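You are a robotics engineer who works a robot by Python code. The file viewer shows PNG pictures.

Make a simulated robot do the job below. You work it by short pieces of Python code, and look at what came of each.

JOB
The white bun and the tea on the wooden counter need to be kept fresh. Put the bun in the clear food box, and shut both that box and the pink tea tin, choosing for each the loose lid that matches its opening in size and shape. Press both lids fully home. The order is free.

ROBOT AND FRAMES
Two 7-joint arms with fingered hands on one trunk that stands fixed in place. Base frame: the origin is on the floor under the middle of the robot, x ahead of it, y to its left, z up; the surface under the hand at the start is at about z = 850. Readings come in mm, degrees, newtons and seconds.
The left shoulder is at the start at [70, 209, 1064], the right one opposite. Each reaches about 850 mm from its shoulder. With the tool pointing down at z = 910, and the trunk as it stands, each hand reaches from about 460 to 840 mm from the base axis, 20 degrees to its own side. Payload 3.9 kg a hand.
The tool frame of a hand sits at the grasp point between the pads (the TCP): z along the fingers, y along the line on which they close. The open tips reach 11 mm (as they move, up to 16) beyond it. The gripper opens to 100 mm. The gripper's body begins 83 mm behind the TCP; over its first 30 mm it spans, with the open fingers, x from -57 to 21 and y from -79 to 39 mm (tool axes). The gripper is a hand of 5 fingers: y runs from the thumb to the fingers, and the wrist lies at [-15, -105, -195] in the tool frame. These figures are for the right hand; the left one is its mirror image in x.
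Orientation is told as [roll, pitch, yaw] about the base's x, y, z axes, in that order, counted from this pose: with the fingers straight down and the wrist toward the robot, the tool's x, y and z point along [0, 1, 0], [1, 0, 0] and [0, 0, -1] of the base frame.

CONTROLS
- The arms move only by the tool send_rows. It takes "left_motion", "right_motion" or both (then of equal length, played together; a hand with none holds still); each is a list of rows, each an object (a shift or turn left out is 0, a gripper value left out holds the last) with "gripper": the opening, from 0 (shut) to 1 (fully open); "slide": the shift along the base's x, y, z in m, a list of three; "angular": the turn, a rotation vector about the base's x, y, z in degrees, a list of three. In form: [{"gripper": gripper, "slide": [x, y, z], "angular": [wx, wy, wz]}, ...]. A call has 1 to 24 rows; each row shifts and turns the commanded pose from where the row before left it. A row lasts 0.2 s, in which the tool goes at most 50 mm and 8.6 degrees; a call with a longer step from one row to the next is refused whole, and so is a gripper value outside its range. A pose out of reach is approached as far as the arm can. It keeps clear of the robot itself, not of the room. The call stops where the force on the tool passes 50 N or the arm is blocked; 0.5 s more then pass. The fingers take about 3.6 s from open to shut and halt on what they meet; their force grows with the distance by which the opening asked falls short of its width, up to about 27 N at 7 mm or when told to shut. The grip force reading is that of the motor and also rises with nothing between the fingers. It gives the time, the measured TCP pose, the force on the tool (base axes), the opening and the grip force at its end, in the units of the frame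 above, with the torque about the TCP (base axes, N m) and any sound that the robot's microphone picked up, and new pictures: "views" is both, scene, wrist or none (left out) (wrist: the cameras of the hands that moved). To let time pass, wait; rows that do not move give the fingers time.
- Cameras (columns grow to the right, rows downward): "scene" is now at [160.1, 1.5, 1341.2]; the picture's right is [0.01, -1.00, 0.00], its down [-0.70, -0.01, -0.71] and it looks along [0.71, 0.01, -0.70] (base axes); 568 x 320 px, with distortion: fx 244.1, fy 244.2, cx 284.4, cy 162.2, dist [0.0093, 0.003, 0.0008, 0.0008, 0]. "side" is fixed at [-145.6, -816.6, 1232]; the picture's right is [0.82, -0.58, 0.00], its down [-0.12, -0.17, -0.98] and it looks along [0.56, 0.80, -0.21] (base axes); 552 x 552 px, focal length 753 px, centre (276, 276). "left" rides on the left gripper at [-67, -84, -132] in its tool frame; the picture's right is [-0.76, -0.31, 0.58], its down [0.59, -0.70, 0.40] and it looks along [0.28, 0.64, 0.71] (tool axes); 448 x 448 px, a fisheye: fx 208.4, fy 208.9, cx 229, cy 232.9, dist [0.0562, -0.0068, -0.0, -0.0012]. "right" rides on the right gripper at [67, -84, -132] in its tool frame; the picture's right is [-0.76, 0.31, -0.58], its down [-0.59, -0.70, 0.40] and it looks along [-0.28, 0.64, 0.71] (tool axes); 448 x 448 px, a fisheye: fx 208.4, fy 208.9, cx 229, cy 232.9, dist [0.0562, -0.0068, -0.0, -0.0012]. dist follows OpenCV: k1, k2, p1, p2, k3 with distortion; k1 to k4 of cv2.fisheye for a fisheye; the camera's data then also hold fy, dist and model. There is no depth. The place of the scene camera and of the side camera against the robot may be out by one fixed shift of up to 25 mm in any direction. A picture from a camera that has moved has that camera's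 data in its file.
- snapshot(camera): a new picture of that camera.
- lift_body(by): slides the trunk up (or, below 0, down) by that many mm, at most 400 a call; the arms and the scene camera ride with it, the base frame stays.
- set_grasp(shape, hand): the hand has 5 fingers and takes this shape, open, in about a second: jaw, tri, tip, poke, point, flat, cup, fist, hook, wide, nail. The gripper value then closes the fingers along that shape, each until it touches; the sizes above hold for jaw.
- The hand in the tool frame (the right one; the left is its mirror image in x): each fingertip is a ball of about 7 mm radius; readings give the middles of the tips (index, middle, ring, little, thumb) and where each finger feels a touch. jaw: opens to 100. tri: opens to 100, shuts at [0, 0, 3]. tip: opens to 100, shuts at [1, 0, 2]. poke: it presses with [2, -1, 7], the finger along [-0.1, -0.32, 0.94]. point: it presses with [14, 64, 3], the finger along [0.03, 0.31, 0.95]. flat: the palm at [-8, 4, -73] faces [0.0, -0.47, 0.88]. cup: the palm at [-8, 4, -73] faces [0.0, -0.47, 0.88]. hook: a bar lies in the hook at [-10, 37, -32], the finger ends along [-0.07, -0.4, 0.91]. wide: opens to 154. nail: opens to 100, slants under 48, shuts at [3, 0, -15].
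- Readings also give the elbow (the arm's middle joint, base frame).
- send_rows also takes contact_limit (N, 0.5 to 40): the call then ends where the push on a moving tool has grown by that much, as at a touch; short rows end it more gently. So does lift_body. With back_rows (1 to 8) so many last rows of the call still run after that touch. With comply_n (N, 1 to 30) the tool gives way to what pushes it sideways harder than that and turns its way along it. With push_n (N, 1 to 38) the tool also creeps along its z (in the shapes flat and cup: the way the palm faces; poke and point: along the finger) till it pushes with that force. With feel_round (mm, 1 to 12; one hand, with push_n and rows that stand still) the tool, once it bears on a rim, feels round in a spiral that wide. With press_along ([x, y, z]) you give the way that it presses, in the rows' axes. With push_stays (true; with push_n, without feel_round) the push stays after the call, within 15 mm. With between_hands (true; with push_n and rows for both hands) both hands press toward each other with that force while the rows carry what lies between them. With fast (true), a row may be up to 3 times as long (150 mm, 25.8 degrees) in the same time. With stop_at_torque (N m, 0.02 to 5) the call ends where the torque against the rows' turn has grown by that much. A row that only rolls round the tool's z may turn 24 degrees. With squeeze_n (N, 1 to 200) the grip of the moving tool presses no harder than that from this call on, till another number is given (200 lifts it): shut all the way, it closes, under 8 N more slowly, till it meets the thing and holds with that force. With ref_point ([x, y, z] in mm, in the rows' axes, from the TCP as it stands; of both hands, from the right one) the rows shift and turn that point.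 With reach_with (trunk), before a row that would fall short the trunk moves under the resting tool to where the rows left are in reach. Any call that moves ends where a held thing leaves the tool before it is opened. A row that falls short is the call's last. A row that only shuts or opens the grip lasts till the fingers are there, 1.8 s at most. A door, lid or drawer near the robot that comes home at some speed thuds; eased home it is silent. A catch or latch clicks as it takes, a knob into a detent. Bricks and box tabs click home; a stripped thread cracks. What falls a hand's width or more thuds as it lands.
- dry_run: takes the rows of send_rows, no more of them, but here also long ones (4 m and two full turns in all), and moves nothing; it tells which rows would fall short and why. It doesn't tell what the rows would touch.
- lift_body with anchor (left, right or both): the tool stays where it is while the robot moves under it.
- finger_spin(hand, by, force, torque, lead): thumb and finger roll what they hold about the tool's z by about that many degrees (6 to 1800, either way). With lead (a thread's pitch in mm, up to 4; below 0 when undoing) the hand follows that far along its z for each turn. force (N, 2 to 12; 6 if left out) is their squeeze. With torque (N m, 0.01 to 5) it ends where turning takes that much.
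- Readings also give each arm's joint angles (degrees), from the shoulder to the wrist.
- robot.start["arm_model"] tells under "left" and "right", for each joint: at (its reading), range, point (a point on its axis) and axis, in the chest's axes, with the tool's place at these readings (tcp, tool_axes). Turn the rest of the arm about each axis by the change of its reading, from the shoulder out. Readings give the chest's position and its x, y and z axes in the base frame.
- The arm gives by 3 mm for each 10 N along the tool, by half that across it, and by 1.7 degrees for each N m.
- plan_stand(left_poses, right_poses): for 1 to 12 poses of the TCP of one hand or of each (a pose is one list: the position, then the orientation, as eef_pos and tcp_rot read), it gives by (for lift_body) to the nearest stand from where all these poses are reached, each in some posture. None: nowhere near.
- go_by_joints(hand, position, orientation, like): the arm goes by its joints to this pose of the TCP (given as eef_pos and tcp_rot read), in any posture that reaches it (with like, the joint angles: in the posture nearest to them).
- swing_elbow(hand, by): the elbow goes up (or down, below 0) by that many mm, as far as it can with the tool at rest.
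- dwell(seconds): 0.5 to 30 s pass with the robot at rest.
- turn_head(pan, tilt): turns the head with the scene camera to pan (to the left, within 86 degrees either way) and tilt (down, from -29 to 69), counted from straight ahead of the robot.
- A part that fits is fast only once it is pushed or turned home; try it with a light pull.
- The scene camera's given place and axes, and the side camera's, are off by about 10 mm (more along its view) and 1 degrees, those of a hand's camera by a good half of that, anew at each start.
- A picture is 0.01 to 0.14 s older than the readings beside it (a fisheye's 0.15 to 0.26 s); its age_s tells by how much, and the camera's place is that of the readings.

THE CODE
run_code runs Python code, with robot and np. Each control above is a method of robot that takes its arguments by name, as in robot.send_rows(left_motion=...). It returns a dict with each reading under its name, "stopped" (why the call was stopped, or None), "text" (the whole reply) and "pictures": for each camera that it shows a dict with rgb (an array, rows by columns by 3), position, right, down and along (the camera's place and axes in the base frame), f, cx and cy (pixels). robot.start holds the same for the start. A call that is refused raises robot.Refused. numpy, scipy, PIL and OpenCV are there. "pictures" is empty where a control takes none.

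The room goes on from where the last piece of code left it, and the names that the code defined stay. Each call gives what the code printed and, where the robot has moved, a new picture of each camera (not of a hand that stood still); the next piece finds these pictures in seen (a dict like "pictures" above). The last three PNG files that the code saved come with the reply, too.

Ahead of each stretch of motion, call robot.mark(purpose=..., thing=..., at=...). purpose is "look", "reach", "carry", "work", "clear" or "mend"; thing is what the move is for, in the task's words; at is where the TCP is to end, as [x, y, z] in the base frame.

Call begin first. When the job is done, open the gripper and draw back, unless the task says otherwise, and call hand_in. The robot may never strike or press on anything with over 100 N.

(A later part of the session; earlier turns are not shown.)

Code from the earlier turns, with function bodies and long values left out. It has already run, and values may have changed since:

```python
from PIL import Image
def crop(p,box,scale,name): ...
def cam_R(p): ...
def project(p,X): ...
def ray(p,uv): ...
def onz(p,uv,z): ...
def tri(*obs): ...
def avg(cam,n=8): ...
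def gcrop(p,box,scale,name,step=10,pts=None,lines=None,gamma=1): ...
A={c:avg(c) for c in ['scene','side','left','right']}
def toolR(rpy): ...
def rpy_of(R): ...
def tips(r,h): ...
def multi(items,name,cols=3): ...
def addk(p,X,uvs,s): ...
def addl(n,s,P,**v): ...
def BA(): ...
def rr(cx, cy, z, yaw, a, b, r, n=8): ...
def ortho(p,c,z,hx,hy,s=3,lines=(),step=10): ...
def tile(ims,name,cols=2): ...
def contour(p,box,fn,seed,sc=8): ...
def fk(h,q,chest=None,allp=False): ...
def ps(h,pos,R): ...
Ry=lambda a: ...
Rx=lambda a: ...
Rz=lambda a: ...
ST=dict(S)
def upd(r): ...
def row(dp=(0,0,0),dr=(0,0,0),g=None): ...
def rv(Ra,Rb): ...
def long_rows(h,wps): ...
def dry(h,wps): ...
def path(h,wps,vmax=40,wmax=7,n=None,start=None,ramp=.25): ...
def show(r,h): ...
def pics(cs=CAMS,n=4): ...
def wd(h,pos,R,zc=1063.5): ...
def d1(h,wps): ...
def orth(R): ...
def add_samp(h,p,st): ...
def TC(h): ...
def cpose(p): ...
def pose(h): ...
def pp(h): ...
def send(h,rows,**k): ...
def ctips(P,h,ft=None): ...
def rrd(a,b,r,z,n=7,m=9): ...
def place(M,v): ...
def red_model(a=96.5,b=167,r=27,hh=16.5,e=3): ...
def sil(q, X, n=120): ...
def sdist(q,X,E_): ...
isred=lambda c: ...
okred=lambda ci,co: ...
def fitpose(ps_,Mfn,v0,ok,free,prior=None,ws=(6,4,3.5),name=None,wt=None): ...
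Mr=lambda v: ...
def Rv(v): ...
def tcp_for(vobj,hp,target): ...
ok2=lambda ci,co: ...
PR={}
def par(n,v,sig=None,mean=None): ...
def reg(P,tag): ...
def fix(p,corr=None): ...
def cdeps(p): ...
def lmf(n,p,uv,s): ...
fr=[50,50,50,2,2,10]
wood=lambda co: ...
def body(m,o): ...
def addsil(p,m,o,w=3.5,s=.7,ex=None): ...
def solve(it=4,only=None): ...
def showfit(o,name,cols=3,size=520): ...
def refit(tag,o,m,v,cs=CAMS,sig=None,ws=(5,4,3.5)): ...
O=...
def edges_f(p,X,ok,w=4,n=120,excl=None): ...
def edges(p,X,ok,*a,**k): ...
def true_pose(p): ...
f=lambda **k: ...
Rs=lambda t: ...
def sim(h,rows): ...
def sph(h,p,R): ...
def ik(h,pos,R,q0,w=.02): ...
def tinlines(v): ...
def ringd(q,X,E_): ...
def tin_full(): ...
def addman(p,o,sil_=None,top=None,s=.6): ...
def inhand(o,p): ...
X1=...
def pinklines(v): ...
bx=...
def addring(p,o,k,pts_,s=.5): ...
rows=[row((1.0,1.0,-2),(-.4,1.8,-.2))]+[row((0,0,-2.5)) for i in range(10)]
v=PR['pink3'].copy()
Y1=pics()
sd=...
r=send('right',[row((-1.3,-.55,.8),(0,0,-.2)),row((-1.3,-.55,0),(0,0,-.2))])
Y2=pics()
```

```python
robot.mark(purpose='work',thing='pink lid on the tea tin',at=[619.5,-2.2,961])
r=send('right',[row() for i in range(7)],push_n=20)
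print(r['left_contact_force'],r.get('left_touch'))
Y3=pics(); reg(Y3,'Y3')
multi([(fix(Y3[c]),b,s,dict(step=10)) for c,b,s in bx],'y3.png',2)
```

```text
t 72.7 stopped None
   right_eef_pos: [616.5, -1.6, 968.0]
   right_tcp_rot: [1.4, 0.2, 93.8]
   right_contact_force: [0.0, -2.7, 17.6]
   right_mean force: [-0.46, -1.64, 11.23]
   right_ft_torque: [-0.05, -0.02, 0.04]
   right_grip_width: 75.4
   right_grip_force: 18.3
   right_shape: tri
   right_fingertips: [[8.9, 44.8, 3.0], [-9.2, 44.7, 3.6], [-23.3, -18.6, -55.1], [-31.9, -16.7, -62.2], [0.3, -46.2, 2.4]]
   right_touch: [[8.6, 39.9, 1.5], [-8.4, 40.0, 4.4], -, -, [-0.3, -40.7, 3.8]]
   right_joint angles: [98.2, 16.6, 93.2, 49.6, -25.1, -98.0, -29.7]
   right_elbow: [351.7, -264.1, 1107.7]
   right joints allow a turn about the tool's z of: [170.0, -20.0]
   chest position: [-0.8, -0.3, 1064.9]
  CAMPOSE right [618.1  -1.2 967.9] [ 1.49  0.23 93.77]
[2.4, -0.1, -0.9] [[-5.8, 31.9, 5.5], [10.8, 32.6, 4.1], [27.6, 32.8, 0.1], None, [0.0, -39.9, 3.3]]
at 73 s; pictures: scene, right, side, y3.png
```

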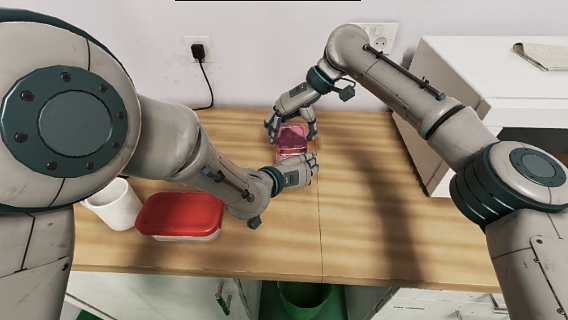

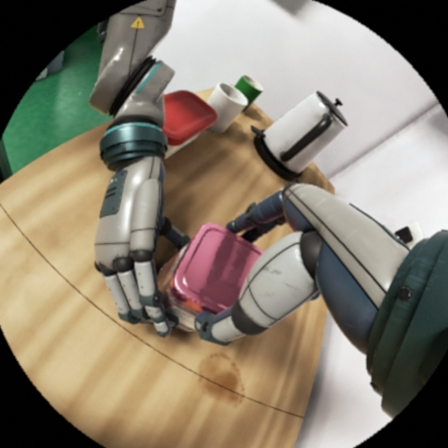

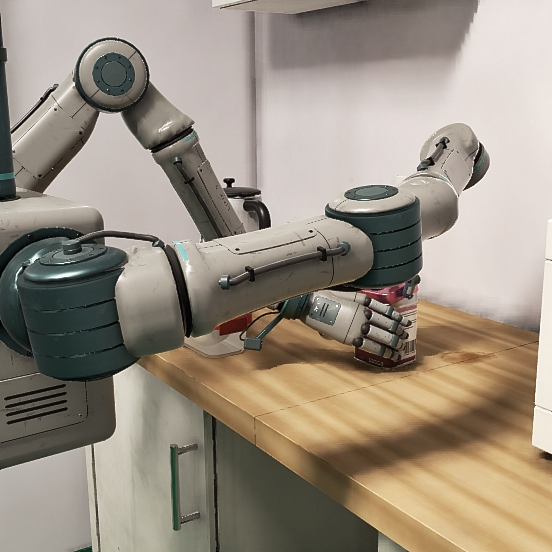

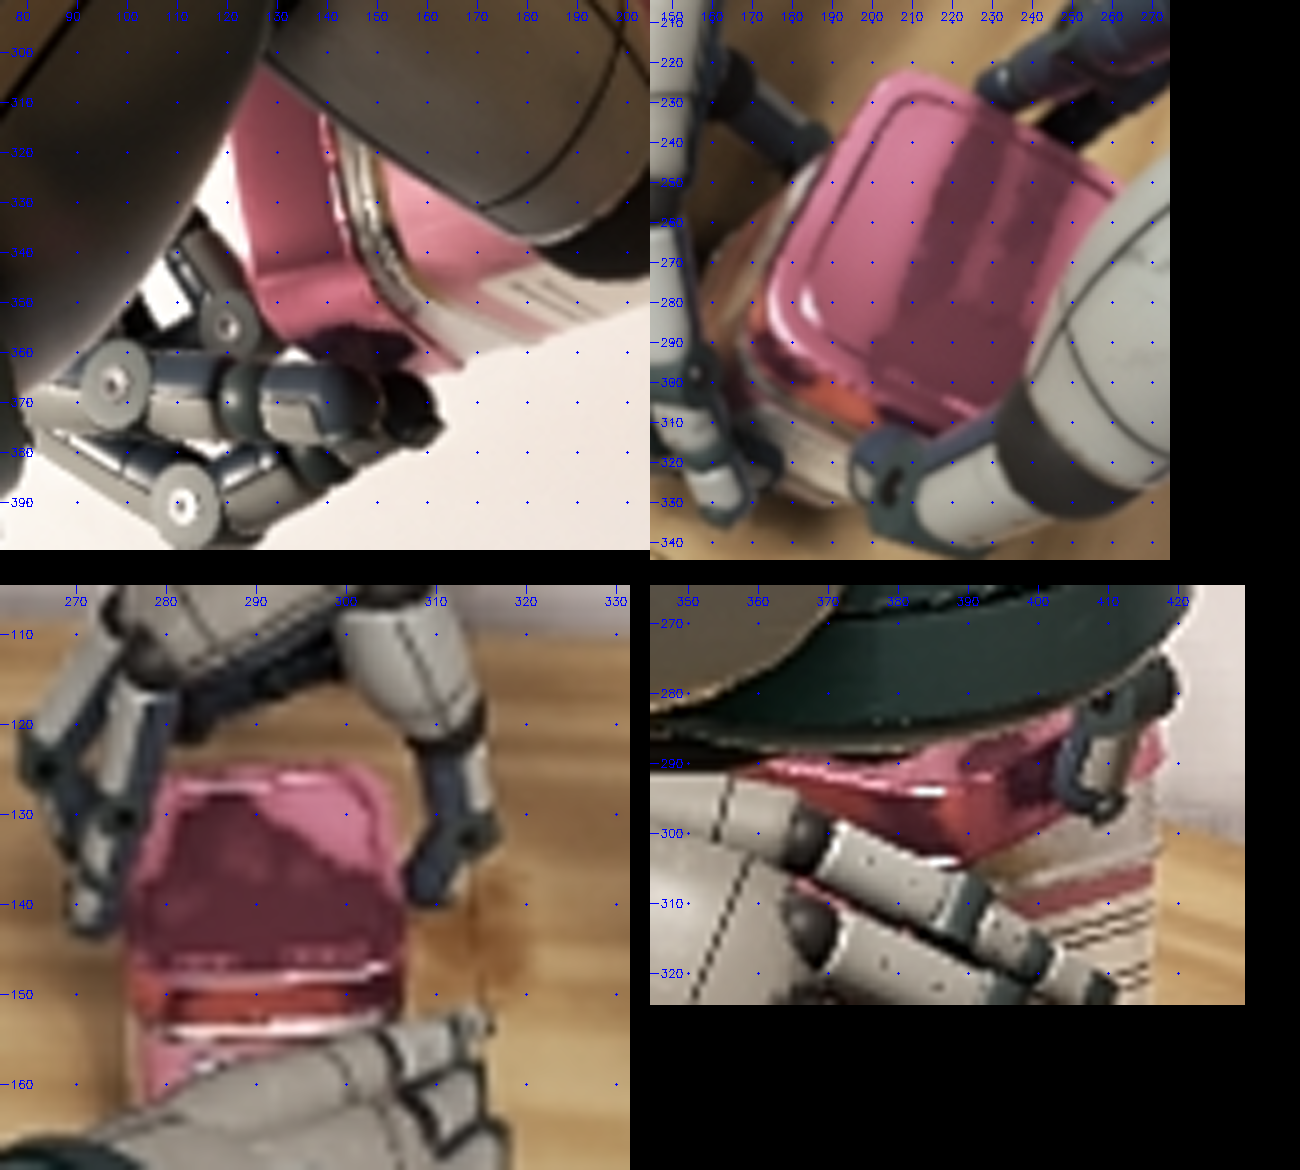

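```python
for k in('position','right','down','along'): Y3['left'][k]=X1['left'][k]
Y3['left'].pop('R_',None); Y3['left']['key']='p_leftX'
par('pink5',[617,-1.5,971,0,-11,4],[50,50,50,3,8,10])
addring(Y3['left'],'pink5',1,[(138.8,313),(141,326),(144,339),(149,349),(156,355.5),(162,360),(167,363.3)])
addring(Y3['left'],'pink5',0,[(121,320),(123,333),(125.5,345),(129.5,355)])
addring(Y3['side'],'pink5',1,[(378,304),(388,305),(395,301.7),(404,297),(417,290.5)])
addring(Y3['scene'],'pink5',0,[(283,125),(298,124.3),(275.7,146),(306.8,145)],.4)
for w in(5,3.5):
    sd=solve(3,['pink5'])
    for c in('scene','right'): addsil(Y3[c],'pink','pink5',w=w)
    sd=solve(3,['pink5',Y3['right']['key']])
print(PR['pink5'].round(2),sd['pink5'].round(2),'skirt centre',place(np.array([[0,0,-17.9]]),PR['pink5']).round(2))
par('pink4b',[620,-1.5,980,0,0,4],fr)
addring(Y2['left'],'pink4b',1,[(121,315),(122,326),(124,339),(127,348.5),(133,355),(146,360),(158,363.7),(164.5,364.3)])
addring(Y2['side'],'pink4b',1,[(354.3,288.5),(365,291.3),(377,294),(388,295.8),(398,294.3),(416,290),(418,288)])
for w in(4.5,3.5):
    for c in('scene','right'): addsil(Y2[c],'pink','pink4b',w=w)
    sd=solve(3,['pink4b',Y2['right']['key']])
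print(PR['pink4b'].round(2))
p,R=pose('right')
for a in(6,8,10,12): print(a,d1('right',[(p+[3,0,14],Ry(a)@R)]))
```

```text
cost 18.1
cost 23.7
cost 23.5
cost 26.8
[616.61  -1.56 971.68  -3.38 -11.15   3.54] [0.51 0.38 0.29 0.4  0.47 0.49] skirt centre [[620.13  -2.4  954.14]]
cost 13.9
cost 15.1
[620.58  -1.75 979.52  -1.09   0.43   5.13]
6 every row is in reach
8 every row is in reach
10 every row is in reach
12 every row is in reach
at 73 s; pictures: scene, side
```

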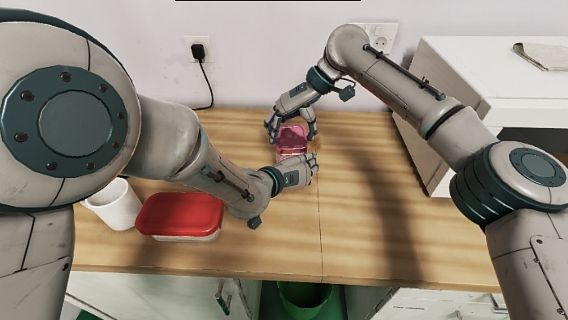

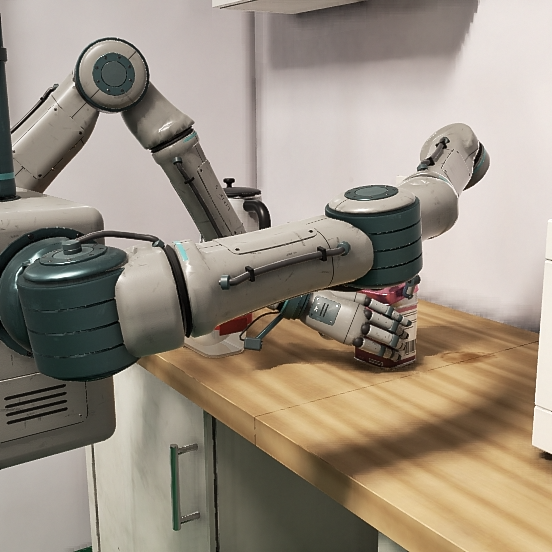

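```python
robot.mark(purpose='mend',thing='pink lid, cocked on the tea tin',at=[620.5,-2,974])
rows=[row((0,-.25,4)),row((0,-.25,4))]+[row((.6,0,1.4),(.15,1.9,0)) for i in range(4)]+[row(),row()]
r=send('right',rows)
print(r['left_contact_force'],r.get('left_mean force'),r.get('left_touch'))
Y4=pics(); reg(Y4,'Y4')
multi([(fix(Y4[c]),b,s,dict(step=10)) for c,b,s in bx],'y4.png',2)
```

```text
t 74.4 stopped None
   right_eef_pos: [619.7, -4.2, 973.3]
   right_tcp_rot: [9.4, -1.0, 93.9]
   right_contact_force: [0.2, 0.5, 1.1]
   right_mean force: [0.1, -0.48, -0.19]
   right_ft_torque: [0.05, 0.0, 0.02]
   right_grip_width: 75.4
   right_grip_force: 18.4
   right_shape: tri
   right_fingertips: [[8.9, 44.8, 3.0], [-9.2, 44.7, 3.6], [-23.3, -18.6, -55.1], [-31.9, -16.7, -62.2], [0.3, -46.2, 2.4]]
   right_touch: [[9.0, 40.9, 4.2], [-9.2, 39.8, 3.9], -, -, [-0.4, -40.7, 3.0]]
   right_joint angles: [98.0, 6.7, 93.4, 30.0, -14.3, -112.8, -26.3]
   right_elbow: [357.5, -211.5, 1107.7]
   right joints allow a turn about the tool's z of: [160.0, 0.0]
   chest position: [-0.3, -0.3, 1064.6]
  CAMPOSE right [621.5  -3.6 971.6] [ 9.27 -0.85 93.92]
[-0.7, 0.1, 1.3] [0.23, 0.18, 0.7] [[-6.1, 32.0, 4.9], [11.0, 33.3, 3.5], [28.3, 33.2, -0.4], None, [1.2, -40.3, 3.4]]
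at 74 s; pictures: scene, right, side, y4.png
```

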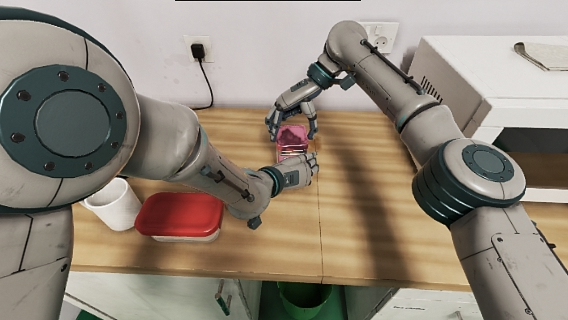

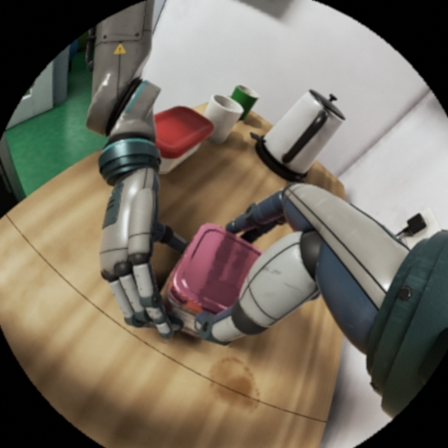

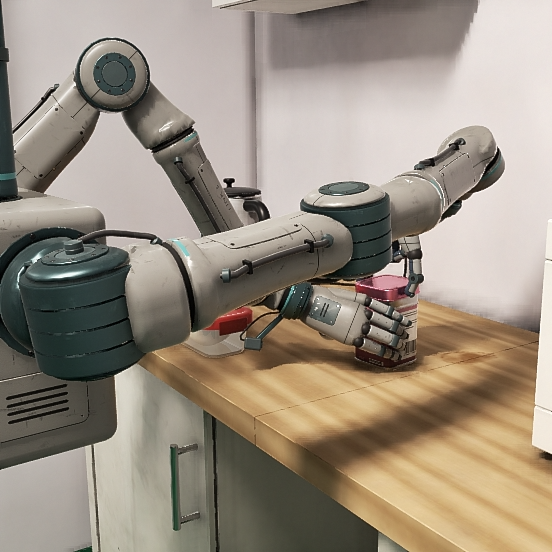

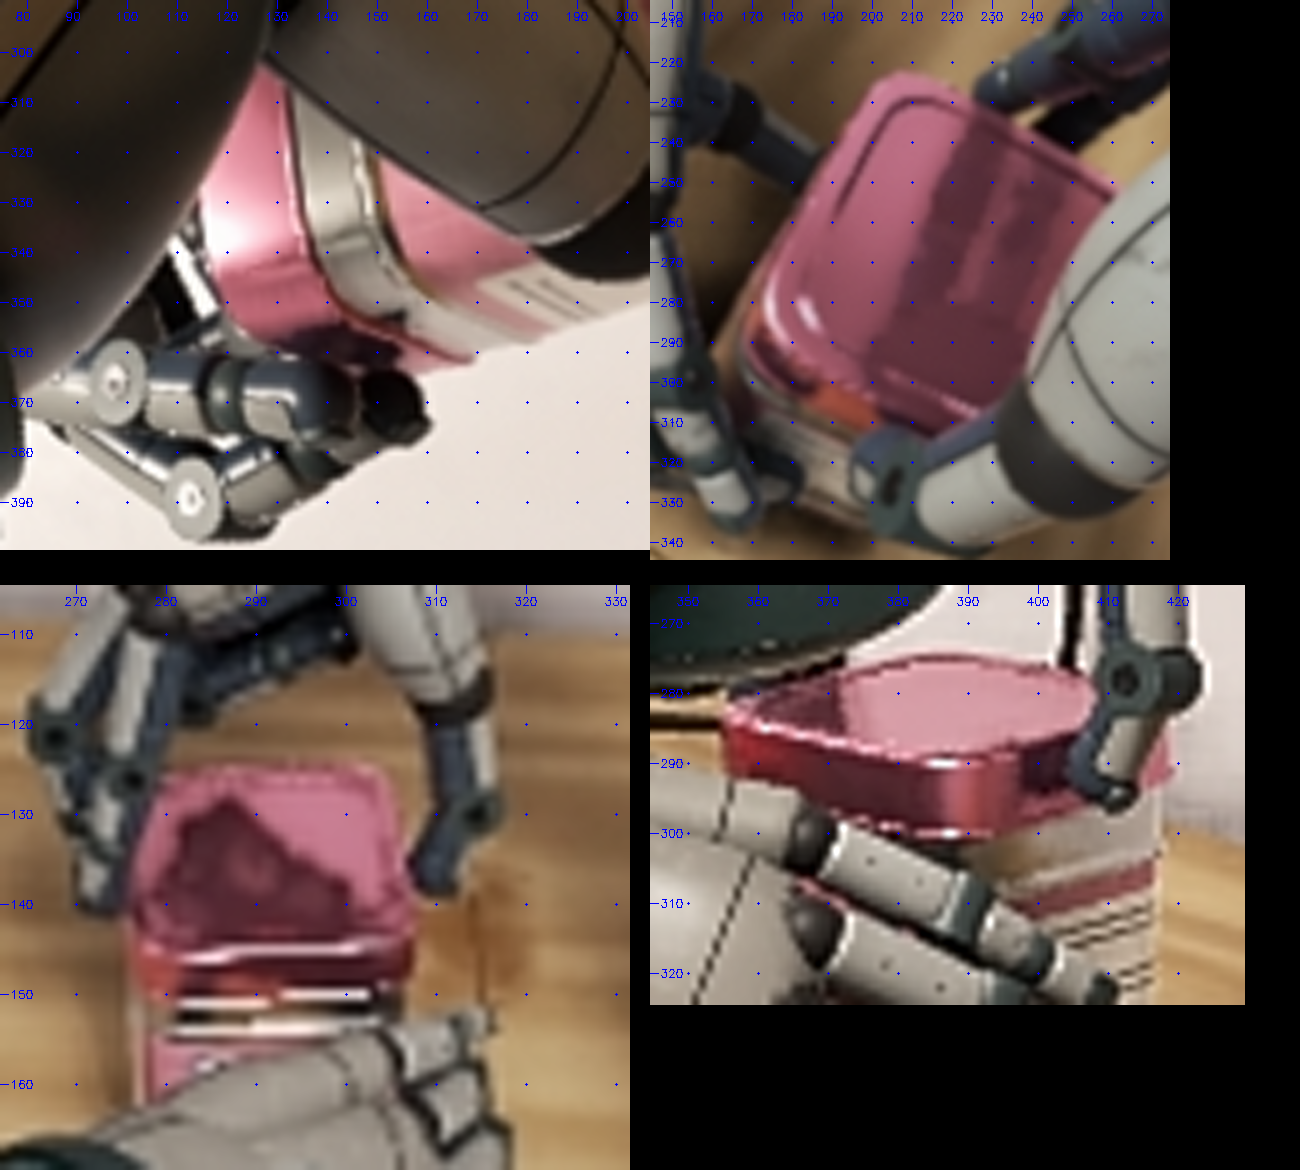

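```python
robot.mark(purpose='work',thing='pink lid on the tea tin',at=[621,-3,961])
r=send('right',[row() for i in range(7)],push_n=24,press_along=[0,0,-1])
print(r['left_contact_force'],r.get('left_mean force'),r.get('left_touch'))
Y5=pics(); reg(Y5,'Y5')
multi([(fix(Y5[c]),b,s,dict(step=10)) for c,b,s in bx],'y5.png',2)
```

```text
t 76.0 stopped None
   right_eef_pos: [618.9, -2.9, 962.2]
   right_tcp_rot: [8.9, -1.3, 93.7]
   right_contact_force: [2.4, -3.1, 23.4]
   right_mean force: [1.4, -1.41, 12.99]
   right_ft_torque: [-0.04, 0.04, 0.04]
   right_grip_width: 75.2
   right_grip_force: 17.7
   right_shape: tri
   right_fingertips: [[8.9, 44.8, 3.0], [-9.2, 44.7, 3.6], [-23.3, -18.6, -55.1], [-31.9, -16.7, -62.2], [0.3, -46.2, 2.4]]
   right_touch: [[9.1, 40.1, 0.2], [-9.3, 40.0, 3.0], -, -, [0.1, -41.1, 2.6]]
   right_joint angles: [97.0, 7.9, 92.6, 32.0, -15.1, -109.9, -28.1]
   right_elbow: [357.6, -221.1, 1099.3]
   right joints allow a turn about the tool's z of: [160.0, 0.0]
   chest position: [-0.6, -0.2, 1064.1]
   heard: snap
  CAMPOSE right [620.5  -3.3 959.9] [ 8.97 -1.31 93.65]
[2.9, 0.3, -1.1] [1.61, 0.26, -0.01] [[-6.5, 32.2, 5.2], [11.9, 33.9, 4.2], [27.8, 33.1, 0.5], None, [1.4, -39.3, 4.7]]
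at 76 s; pictures: scene, right, side, y5.png
```

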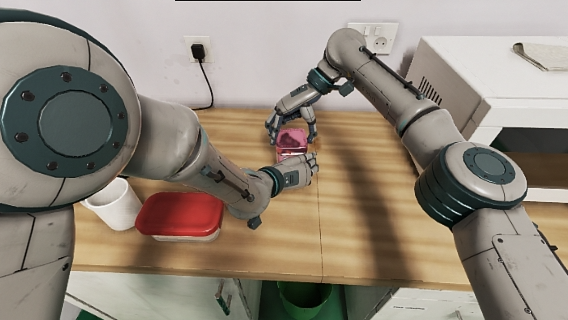

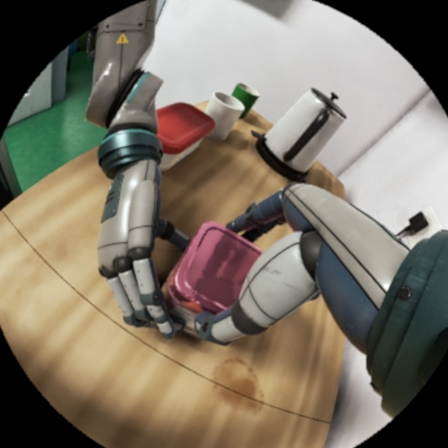

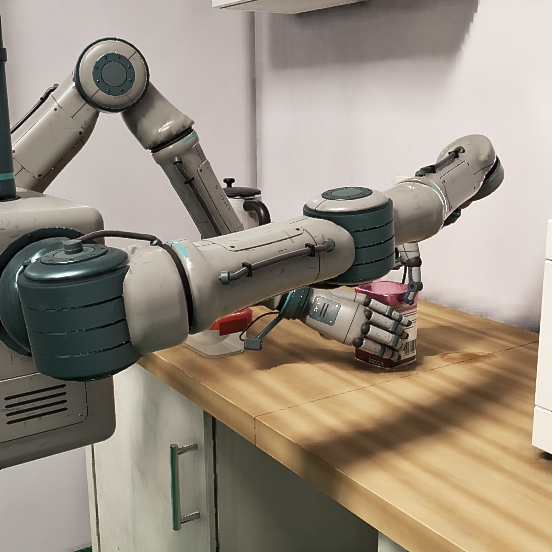

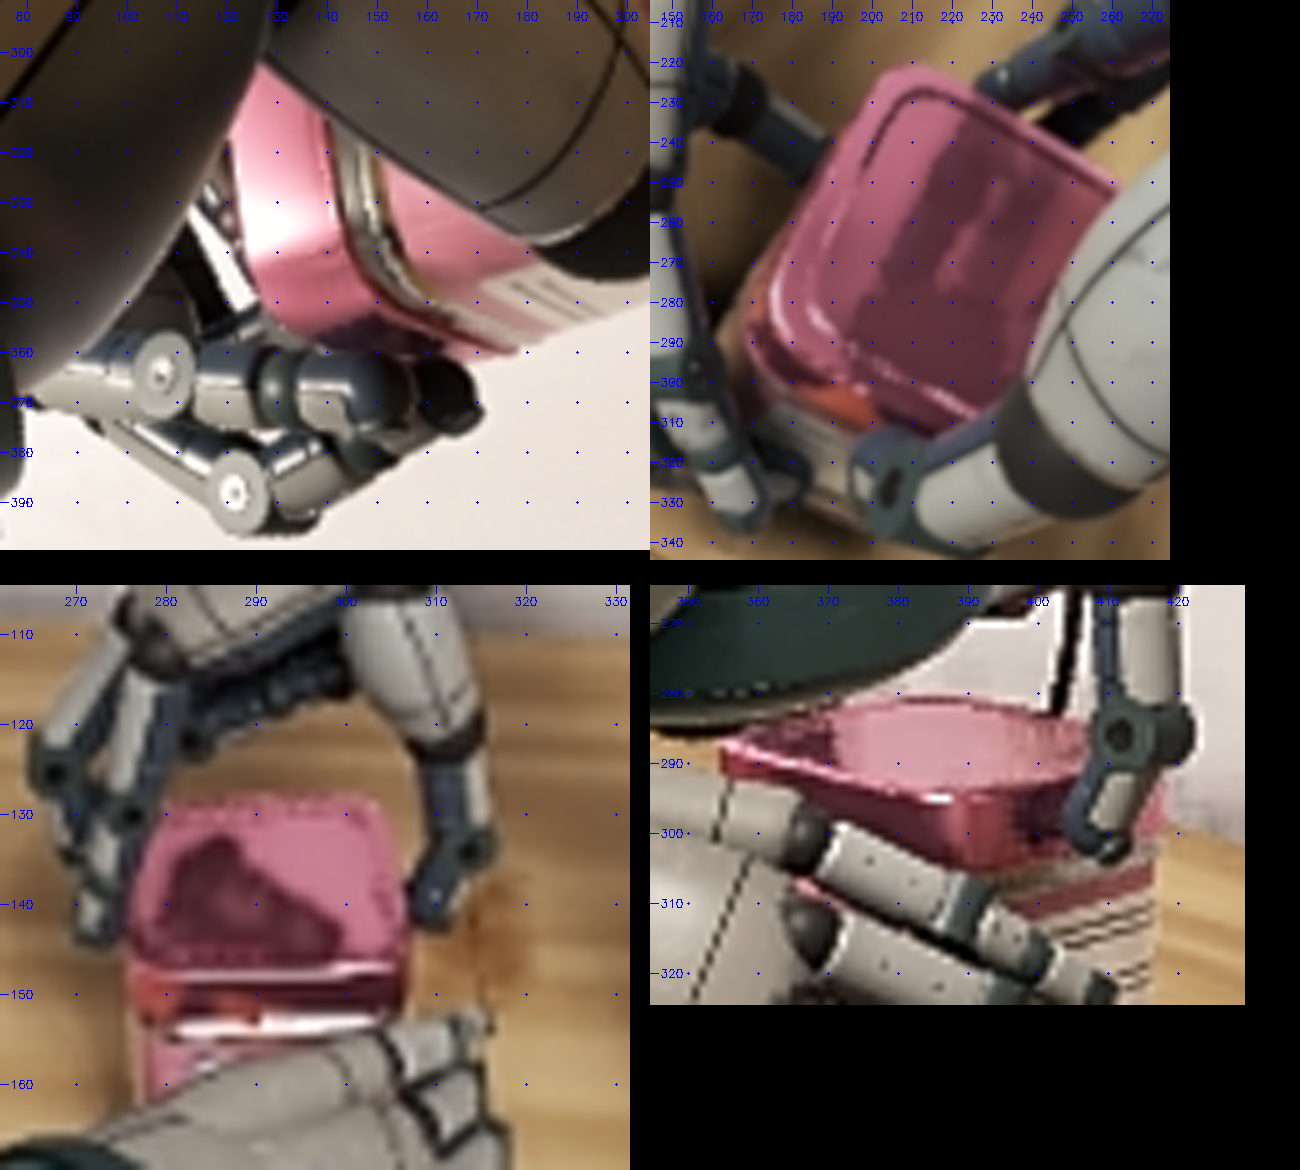

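```python
for k in('position','right','down','along'): Y5['left'][k]=X1['left'][k]
Y5['left'].pop('R_',None); Y5['left']['key']='p_leftX'
par('pink6',[620,-1.8,964,0,0,4],fr)
addring(Y5['left'],'pink6',1,[(139.2,313),(141,326),(143.3,339),(147.5,347.5),(155,353),(166,357.3),(177,360)])
addring(Y5['left'],'pink6',0,[(120.5,320),(122.5,333),(125,345),(129.5,354.5)])
for w in(4.5,3.5):
    for c in('scene','right','side'): addsil(Y5[c],'pink','pink6',w=w)
    sd=solve(3,['pink6',Y5['right']['key']])
print(PR['pink6'].round(2),PR['tin2'].round(2))
robot.mark(purpose='work',thing='pink lid, light pull check',at=[620.5,-3,963])
r=send('right',[row((0,0,4)),row((0,0,4)),row((0,0,3)),row((0,0,2)),row(),row()])
for i in range(3):
    fz=r['right_mean force'][2]
    if fz<-1.8: break
    r=send('right',[row((0,0,min(2.5,max(1,(fz+2.7)*.6)))),row(),row()])
print(r.get('left_mean force'))
Y6=pics(); reg(Y6,'Y6')
multi([(fix(Y6[c]),b,s,dict(step=10)) for c,b,s in bx],'y6.png',2)
```

```text
cost 15.1
cost 15.2
[620.85  -2.06 964.31  -0.44  -0.37   4.1 ] [620.83  -1.77 961.95  -0.66   0.27   4.01]
t 77.3 stopped None
   right_eef_pos: [618.7, -2.3, 962.9]
   right_tcp_rot: [9.4, -1.1, 93.8]
   right_contact_force: [-0.2, -0.7, 2.2]
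   right_mean force: [0.41, 0.14, 2.18]
   right_ft_torque: [0.09, 0.03, -0.04]
   right_grip_width: 75.2
   right_grip_force: 17.5
   right_shape: tri
   right_fingertips: [[8.9, 44.8, 3.0], [-9.2, 44.7, 3.6], [-23.3, -18.6, -55.1], [-31.9, -16.7, -62.2], [0.3, -46.2, 2.4]]
   right_touch: [[9.4, 40.2, 0.7], [-8.5, 40.5, 4.1], -, -, [-0.4, -41.7, 3.2]]
   right_joint angles: [97.4, 7.9, 92.2, 32.1, -14.5, -110.5, -27.5]
   right_elbow: [355.3, -219.6, 1101.3]
   right joints allow a turn about the tool's z of: [160.0, 0.0]
   chest position: [0.8, 0.1, 1064.4]
  CAMPOSE right [620.3  -3.6 960.6] [ 9.42 -0.96 93.9 ]
t 78.0 stopped None
   right_eef_pos: [620.2, -3.5, 961.9]
   right_tcp_rot: [9.5, -1.0, 93.8]
   right_contact_force: [-1.1, 0.2, -3.0]
   right_mean force: [-0.3, 0.2, -2.58]
   right_ft_torque: [0.03, 0.0, -0.01]
   right_grip_width: 75.1
   right_grip_force: 18.2
   right_shape: tri
   right_fingertips: [[8.9, 44.8, 3.0], [-9.2, 44.7, 3.6], [-23.3, -18.6, -55.1], [-31.9, -16.7, -62.2], [0.3, -46.2, 2.4]]
   right_touch: [[9.2, 40.2, 1.9], [-9.1, 39.8, 3.8], -, -, [-0.1, -41.1, 3.4]]
   right_joint angles: [97.5, 7.3, 92.1, 31.0, -14.2, -111.2, -27.5]
   right_elbow: [356.6, -216.2, 1103.5]
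   right joints allow a turn about the tool's z of: [160.0, 0.0]
   chest position: [1.3, -0.0, 1064.4]
  CAMPOSE right [621.6  -3.4 960.4] [ 9.42 -0.82 93.85]
[0.61, -0.25, 0.89]
at 78 s; pictures: scene, side, y6.png
```

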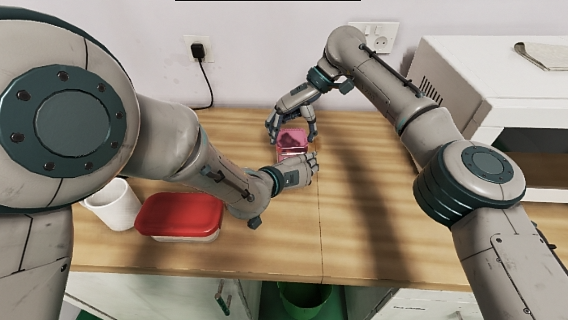

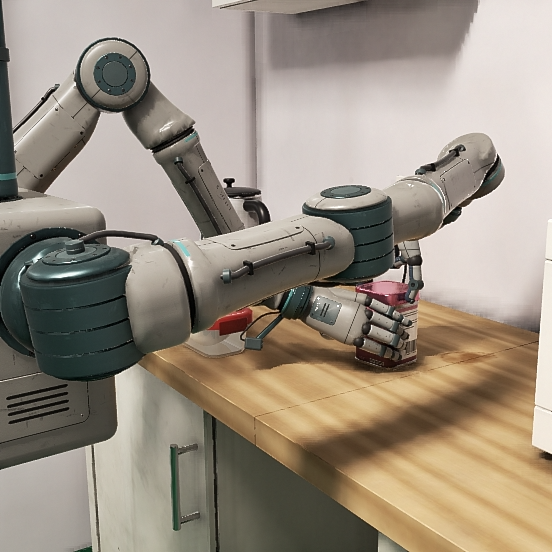

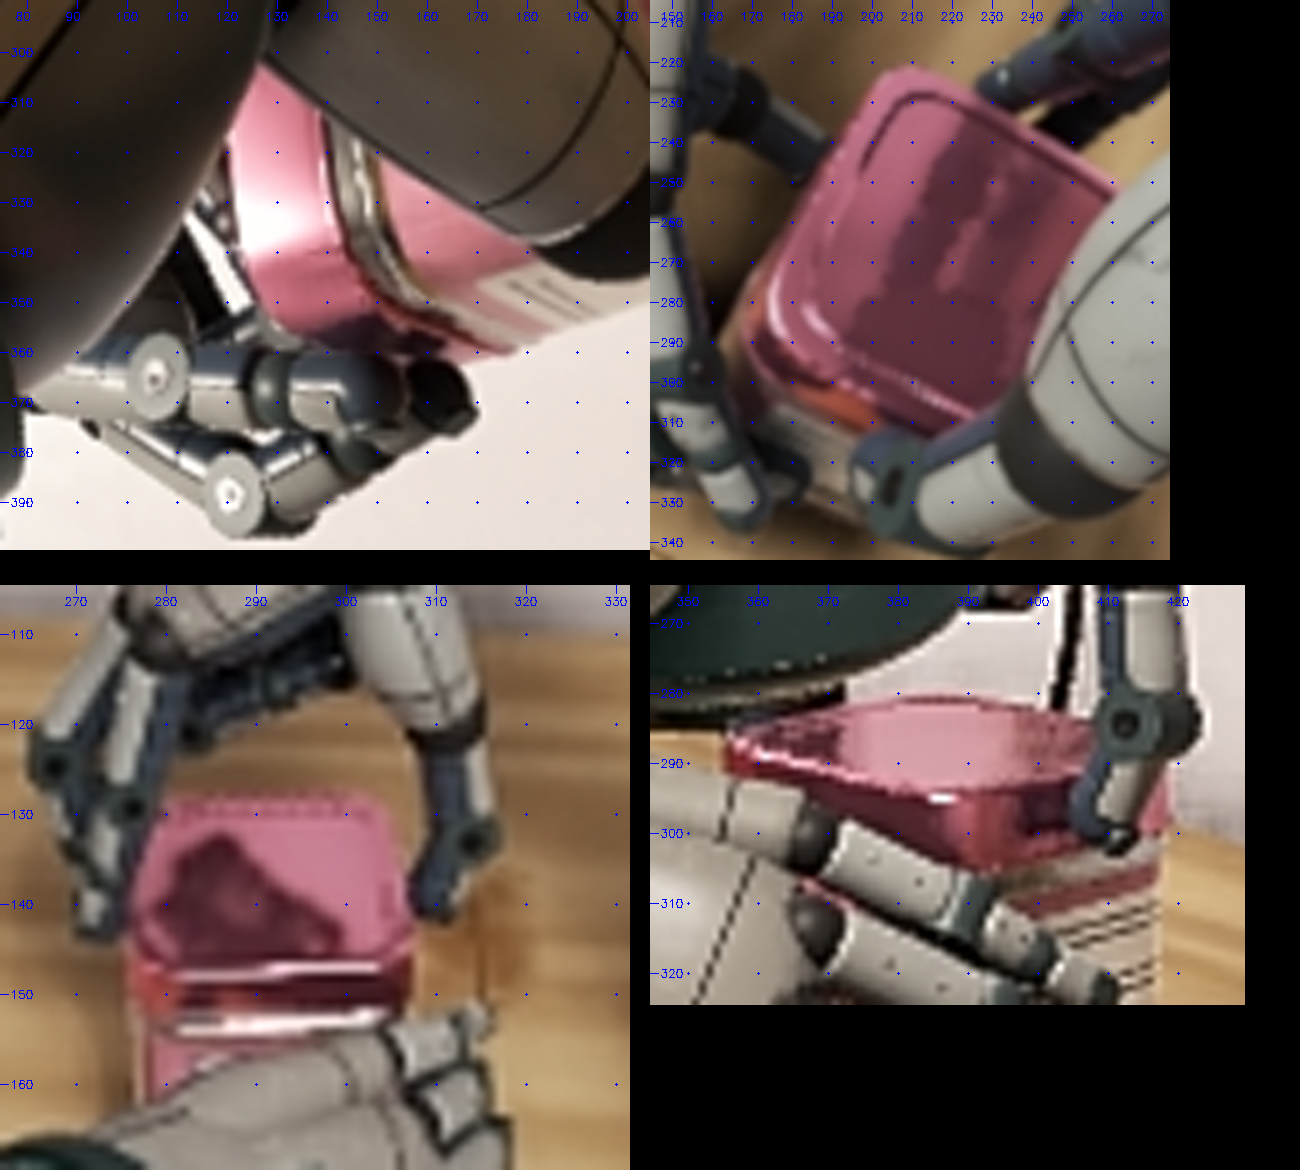

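```python
robot.mark(purpose='clear',thing='pink lid',at=[520,-170,1060])
r=upd(robot.send_rows(right_motion=[row((0,0,-1.2),g=1.0),row(g=1.0)])); show(r,'right')
if r['right_grip_width']<92:
    r=upd(robot.send_rows(right_motion=[row(g=1.0)])); show(r,'right')
pR,RR=pose('right'); pL,RL2=pose('left')
Lb=np.array([834.,25.,pL[2]])
rrows=path('right',[(pR+[-2,-1,38],Ry(-5)@RR),((580,-80,1040),toolR([0,0,75])),((520,-170,1060),toolR([0,0,45]))],n=13)
lrows=path('left',[(pL+[10,1.5,19],RL2),((pL+Lb)/2+[0,0,24],RL2),(Lb+[-14,-2,20],RL2),(Lb+[0,0,12],RL2)],vmax=24)
lrows=[row(g=0)]+[row() for i in range(4)]+lrows+[row(),row()]; rrows+=[row() for i in range(len(lrows)-len(rrows))]
d=robot.dry_run(left_motion=lrows,right_motion=rrows)['text']; print(len(lrows),d)
if d.startswith('every') and ST['right_grip_width']>90:
    robot.mark(purpose='carry',thing='closed pink tea tin back to its place',at=[float(x) for x in Lb])
    r=upd(robot.send_rows(left_motion=lrows,right_motion=rrows,squeeze_n=16)); show(r,'both'); pp('left')
    Z1=pics(); reg(Z1,'Z1')
```

```text
t 78.9 stopped None
   right_eef_pos: [620.3, -3.4, 962.2]
   right_tcp_rot: [9.3, -0.7, 93.8]
   right_contact_force: [0.1, 0.7, 0.4]
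   right_ft_torque: [0.0, 0.02, -0.02]
   right_grip_width: 98.4
   right_grip_force: 0.1
   right_shape: tri
   right_fingertips: [[8.9, 54.7, -0.2], [-9.1, 56.1, 4.6], [-23.1, -20.5, -51.2], [-32.7, -17.0, -60.1], [-0.5, -57.5, 2.9]]
   right_joint angles: [97.6, 7.2, 92.1, 30.9, -14.2, -111.2, -27.6]
   right_elbow: [359.1, -217.0, 1102.0]
   right joints allow a turn about the tool's z of: [160.0, 0.0]
   chest position: [1.1, 0.1, 1064.5]
21 every row is in reach
left fingertips at the last pose, as now bent (base frame): [[837.0, -12.0, 882.0], [846.0, -13.0, 898.0], [850.0, -12.0, 913.0], [841.0, -28.0, 937.0], [834.0, 70.0, 889.0]]
right fingertips at the last pose, as now bent (base frame): [[551.0, -125.0, 1062.0], [564.0, -137.0, 1058.0], [520.0, -200.0, 1113.0], [530.0, -205.0, 1121.0], [477.0, -211.0, 1059.0]]
t 83.3 stopped None
   left_eef_pos: [834.1, 25.0, 888.0]
   left_tcp_rot: [60.2, 0.7, -85.9]
   left_contact_force: [0.6, -0.5, -3.2]
   left_mean force: [0.1, -0.11, -2.55]
   left_ft_torque: [-0.04, 0.04, 0.02]
   left_grip_width: 62.6
   left_grip_force: 15.5
   left_shape: jaw
   left_fingertips: [[-7.5, 36.5, 3.7], [10.9, 38.9, 3.8], [27.1, 38.9, -0.3], [43.0, 47.3, -17.9], [1.2, -44.0, 2.3]]
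   left_touch: [[-6.5, 31.3, 3.9], [10.9, 33.7, 3.9], [27.6, 33.7, 0.0], -, [0.8, -39.6, 3.5]]
   left_joint angles: [106.1, -4.2, 12.9, 42.0, -110.5, 25.0, 3.9]
   left_elbow: [353.4, 182.7, 1115.7]
   right_eef_pos: [517.8, -169.2, 1061.0]
   right_tcp_rot: [-0.1, 0.4, 45.1]
   right_contact_force: [0.3, 0.0, 0.5]
   right_mean force: [0.21, -0.32, 0.22]
   right_ft_torque: [0.01, 0.0, 0.02]
   right_grip_width: 98.5
   right_grip_force: 0.1
   right_shape: tri
   right_fingertips: [[8.4, 56.1, 0.1], [-8.7, 58.0, 3.8], [-23.0, -16.7, -41.4], [-32.6, -16.0, -49.1], [-0.5, -57.5, 2.9]]
   right_joint angles: [123.6, 62.9, 81.6, 104.1, -44.3, -83.5, 22.1]
   right_elbow: [205.1, -451.8, 1150.7]
   left joints allow a turn about the tool's z of: [20.0, -10.0]
   right joints allow a turn about the tool's z of: [160.0, -100.0]
   chest position: [0.3, -0.7, 1064.7]
  CAMPOSE left [833.7  25.3 888.2] [ 60.14   0.72 -86.  ]
at 83 s; pictures: scene, right, left, side
```

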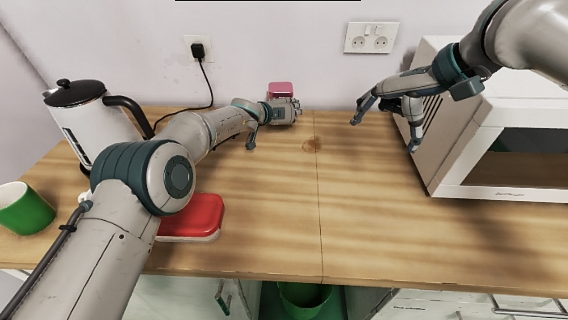

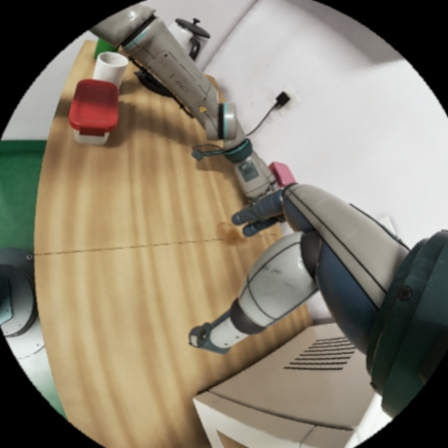

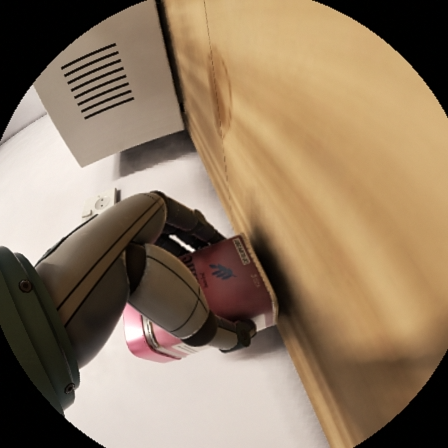

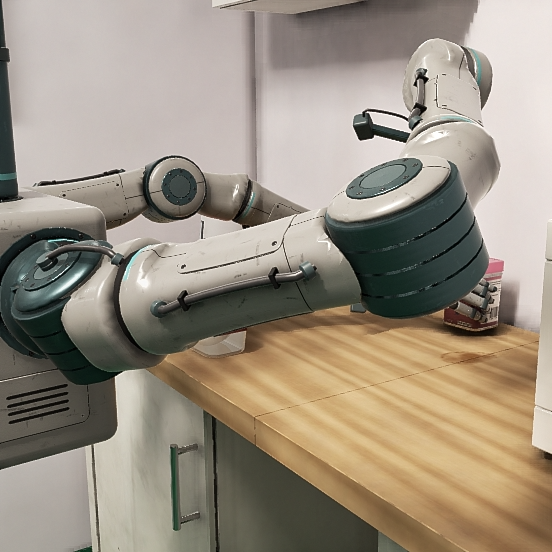

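```python
r=send('left',[row((-.2,0,-2.3)) for i in range(5)]+[row(),row()],contact_limit=8)
fz=r.get('left_mean force',r['left_contact_force'])[2]
if fz>-1.0 or r['stopped']:
    robot.mark(purpose='clear',thing='pink tea tin',at=[700,40,990])
    r=send('left',[row(g=1.0)])
    if r['left_grip_width']>90:
        pL,RL2=pose('left')
        rows=path('left',[(pL+[-50,-4,4],RL2),(pL+[-100,0,45],RL2),((700,40,990),Ry(10)@RL2)],vmax=28)
        d=robot.dry_run(left_motion=rows)['text']; print(len(rows),d)
        if d.startswith('every'): r=send('left',rows)
Z2=pics(); reg(Z2,'Z2')
```

```text
t 84.8 stopped None
   left_eef_pos: [832.5, 24.4, 877.9]
   left_tcp_rot: [60.4, 0.5, -86.0]
   left_contact_force: [0.7, 0.5, 0.8]
   left_mean force: [-0.23, 0.24, 0.74]
   left_ft_torque: [-0.06, -0.03, -0.02]
   left_grip_width: 62.7
   left_grip_force: 16.1
   left_shape: jaw
   left_fingertips: [[-6.5, 37.1, 3.7], [10.9, 38.0, 3.9], [27.3, 37.4, -0.3], [42.9, 46.7, -17.3], [0.1, -44.4, 3.4]]
   left_touch: [[-6.6, 31.7, 4.5], [11.9, 34.2, 4.3], [28.0, 33.0, -0.2], -, [1.6, -39.4, 4.0]]
   left_joint angles: [104.7, -3.6, 14.1, 41.6, -109.2, 24.5, 1.3]
   left_elbow: [357.9, 182.0, 1110.1]
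   left joints allow a turn about the tool's z of: [20.0, -10.0]
   chest position: [-0.4, -0.4, 1064.2]
  CAMPOSE left [832.7  26.4 878.9] [ 60.37   0.57 -85.85]
t 86.0 stopped None
   left_eef_pos: [832.9, 24.1, 877.3]
   left_tcp_rot: [60.4, 0.7, -85.9]
   left_contact_force: [0.0, 0.6, -0.4]
   left_mean force: [0.11, -0.13, 0.35]
   left_ft_torque: [0.02, 0.0, -0.04]
   left_grip_width: 99.0
   left_grip_force: 0.1
   left_shape: jaw
   left_fingertips: [[-6.3, 55.8, 0.2], [11.1, 57.1, 4.4], [27.0, 57.2, 1.4], [42.9, 53.5, -19.2], [0.0, -58.1, 3.1]]
   left_joint angles: [104.7, -3.7, 13.9, 41.6, -109.4, 24.5, 1.5]
   left_elbow: [357.9, 182.0, 1110.1]
   left joints allow a turn about the tool's z of: [20.0, -10.0]
   chest position: [-0.2, -0.4, 1064.1]
  CAMPOSE left [832.   26.1 878. ] [ 60.27   0.69 -85.87]
10 every row is in reach
left fingertips at the last pose, as now bent (base frame): [[701.0, -17.0, 984.0], [715.0, -18.0, 995.0], [723.0, -17.0, 1009.0], [717.0, -14.0, 1035.0], [699.0, 98.0, 990.0]]
t 88.5 stopped None
   left_eef_pos: [701.2, 38.5, 990.0]
   left_tcp_rot: [50.2, 1.3, -86.1]
   left_contact_force: [0.2, 0.5, 0.0]
   left_ft_torque: [-0.01, -0.01, 0.0]
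   left_grip_width: 98.4
   left_grip_force: 0.0
   left_shape: jaw
   left_fingertips: [[-6.3, 55.8, 0.2], [10.8, 58.9, 2.8], [27.4, 56.1, 0.0], [42.9, 53.5, -19.2], [-0.3, -57.8, 3.3]]
   left_joint angles: [125.3, 30.1, 51.3, 87.1, -59.5, -19.5, -52.3]
   left_elbow: [293.8, 333.5, 1199.8]
   left joints allow a turn about the tool's z of: [160.0, -70.0]
   chest position: [-0.1, -0.1, 1064.5]
  CAMPOSE left [701.1  39.1 990.8] [ 50.26   1.27 -86.19]
at 88 s; pictures: scene, left, side
```

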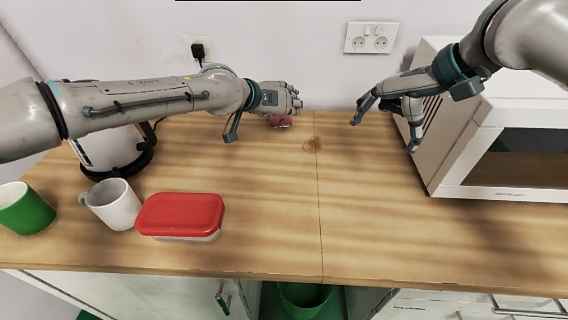

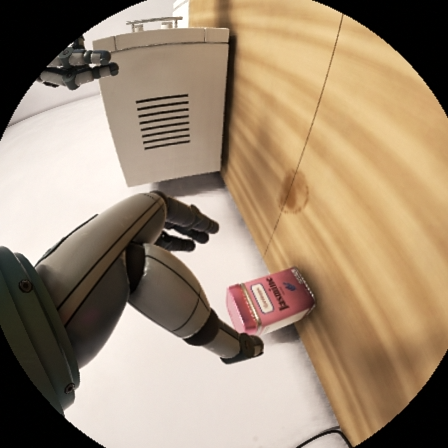

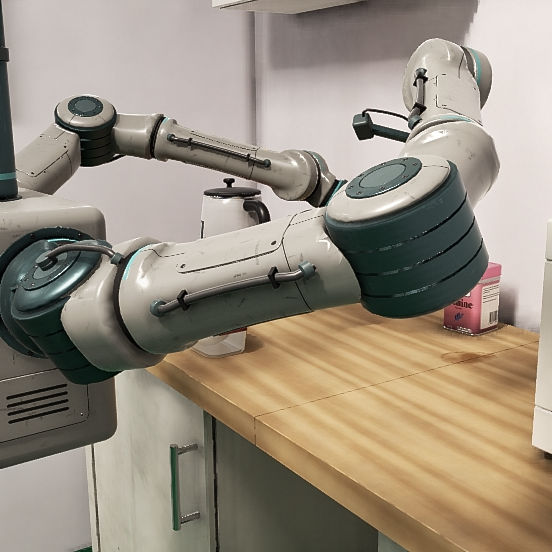

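```python
par('red9',[438,230,915.5,0,0,-1],fr)
for w in(4.5,3.5):
    for p in(Z2['scene'],Z2['right'],O['side'],O['left']): addsil(p,'red','red9',w=w)
    sd=solve(3,['red9'])
print(PR['red9'].round(2))
v=PR['tin0'].copy(); v[0]-=3; v[2]=964.4
multi([(fix(Z2['left']),(215,255,325,345),6,dict(step=0)),(fix(Z2['side']),(430,245,520,345),6,dict(step=0,lines=pinklines(v))),(fix(Z2['right']),(55,45,145,155),5,dict(step=0)),(fix(Z2['scene']),(70,170,240,255),4,dict(step=0))],'a.png',2)
d=np.abs(Z2['scene']['rgb'].astype(int)-A['scene']['rgb'].astype(int)).astype(np.uint8); Image.fromarray(d).resize((1136,640)).save('b.png')
```

```text
cost 56.1
cost 34.6
[438.13 229.21 916.37  -0.1   -0.28  -0.8 ]
at 88 s; pictures: a.png, b.png
```

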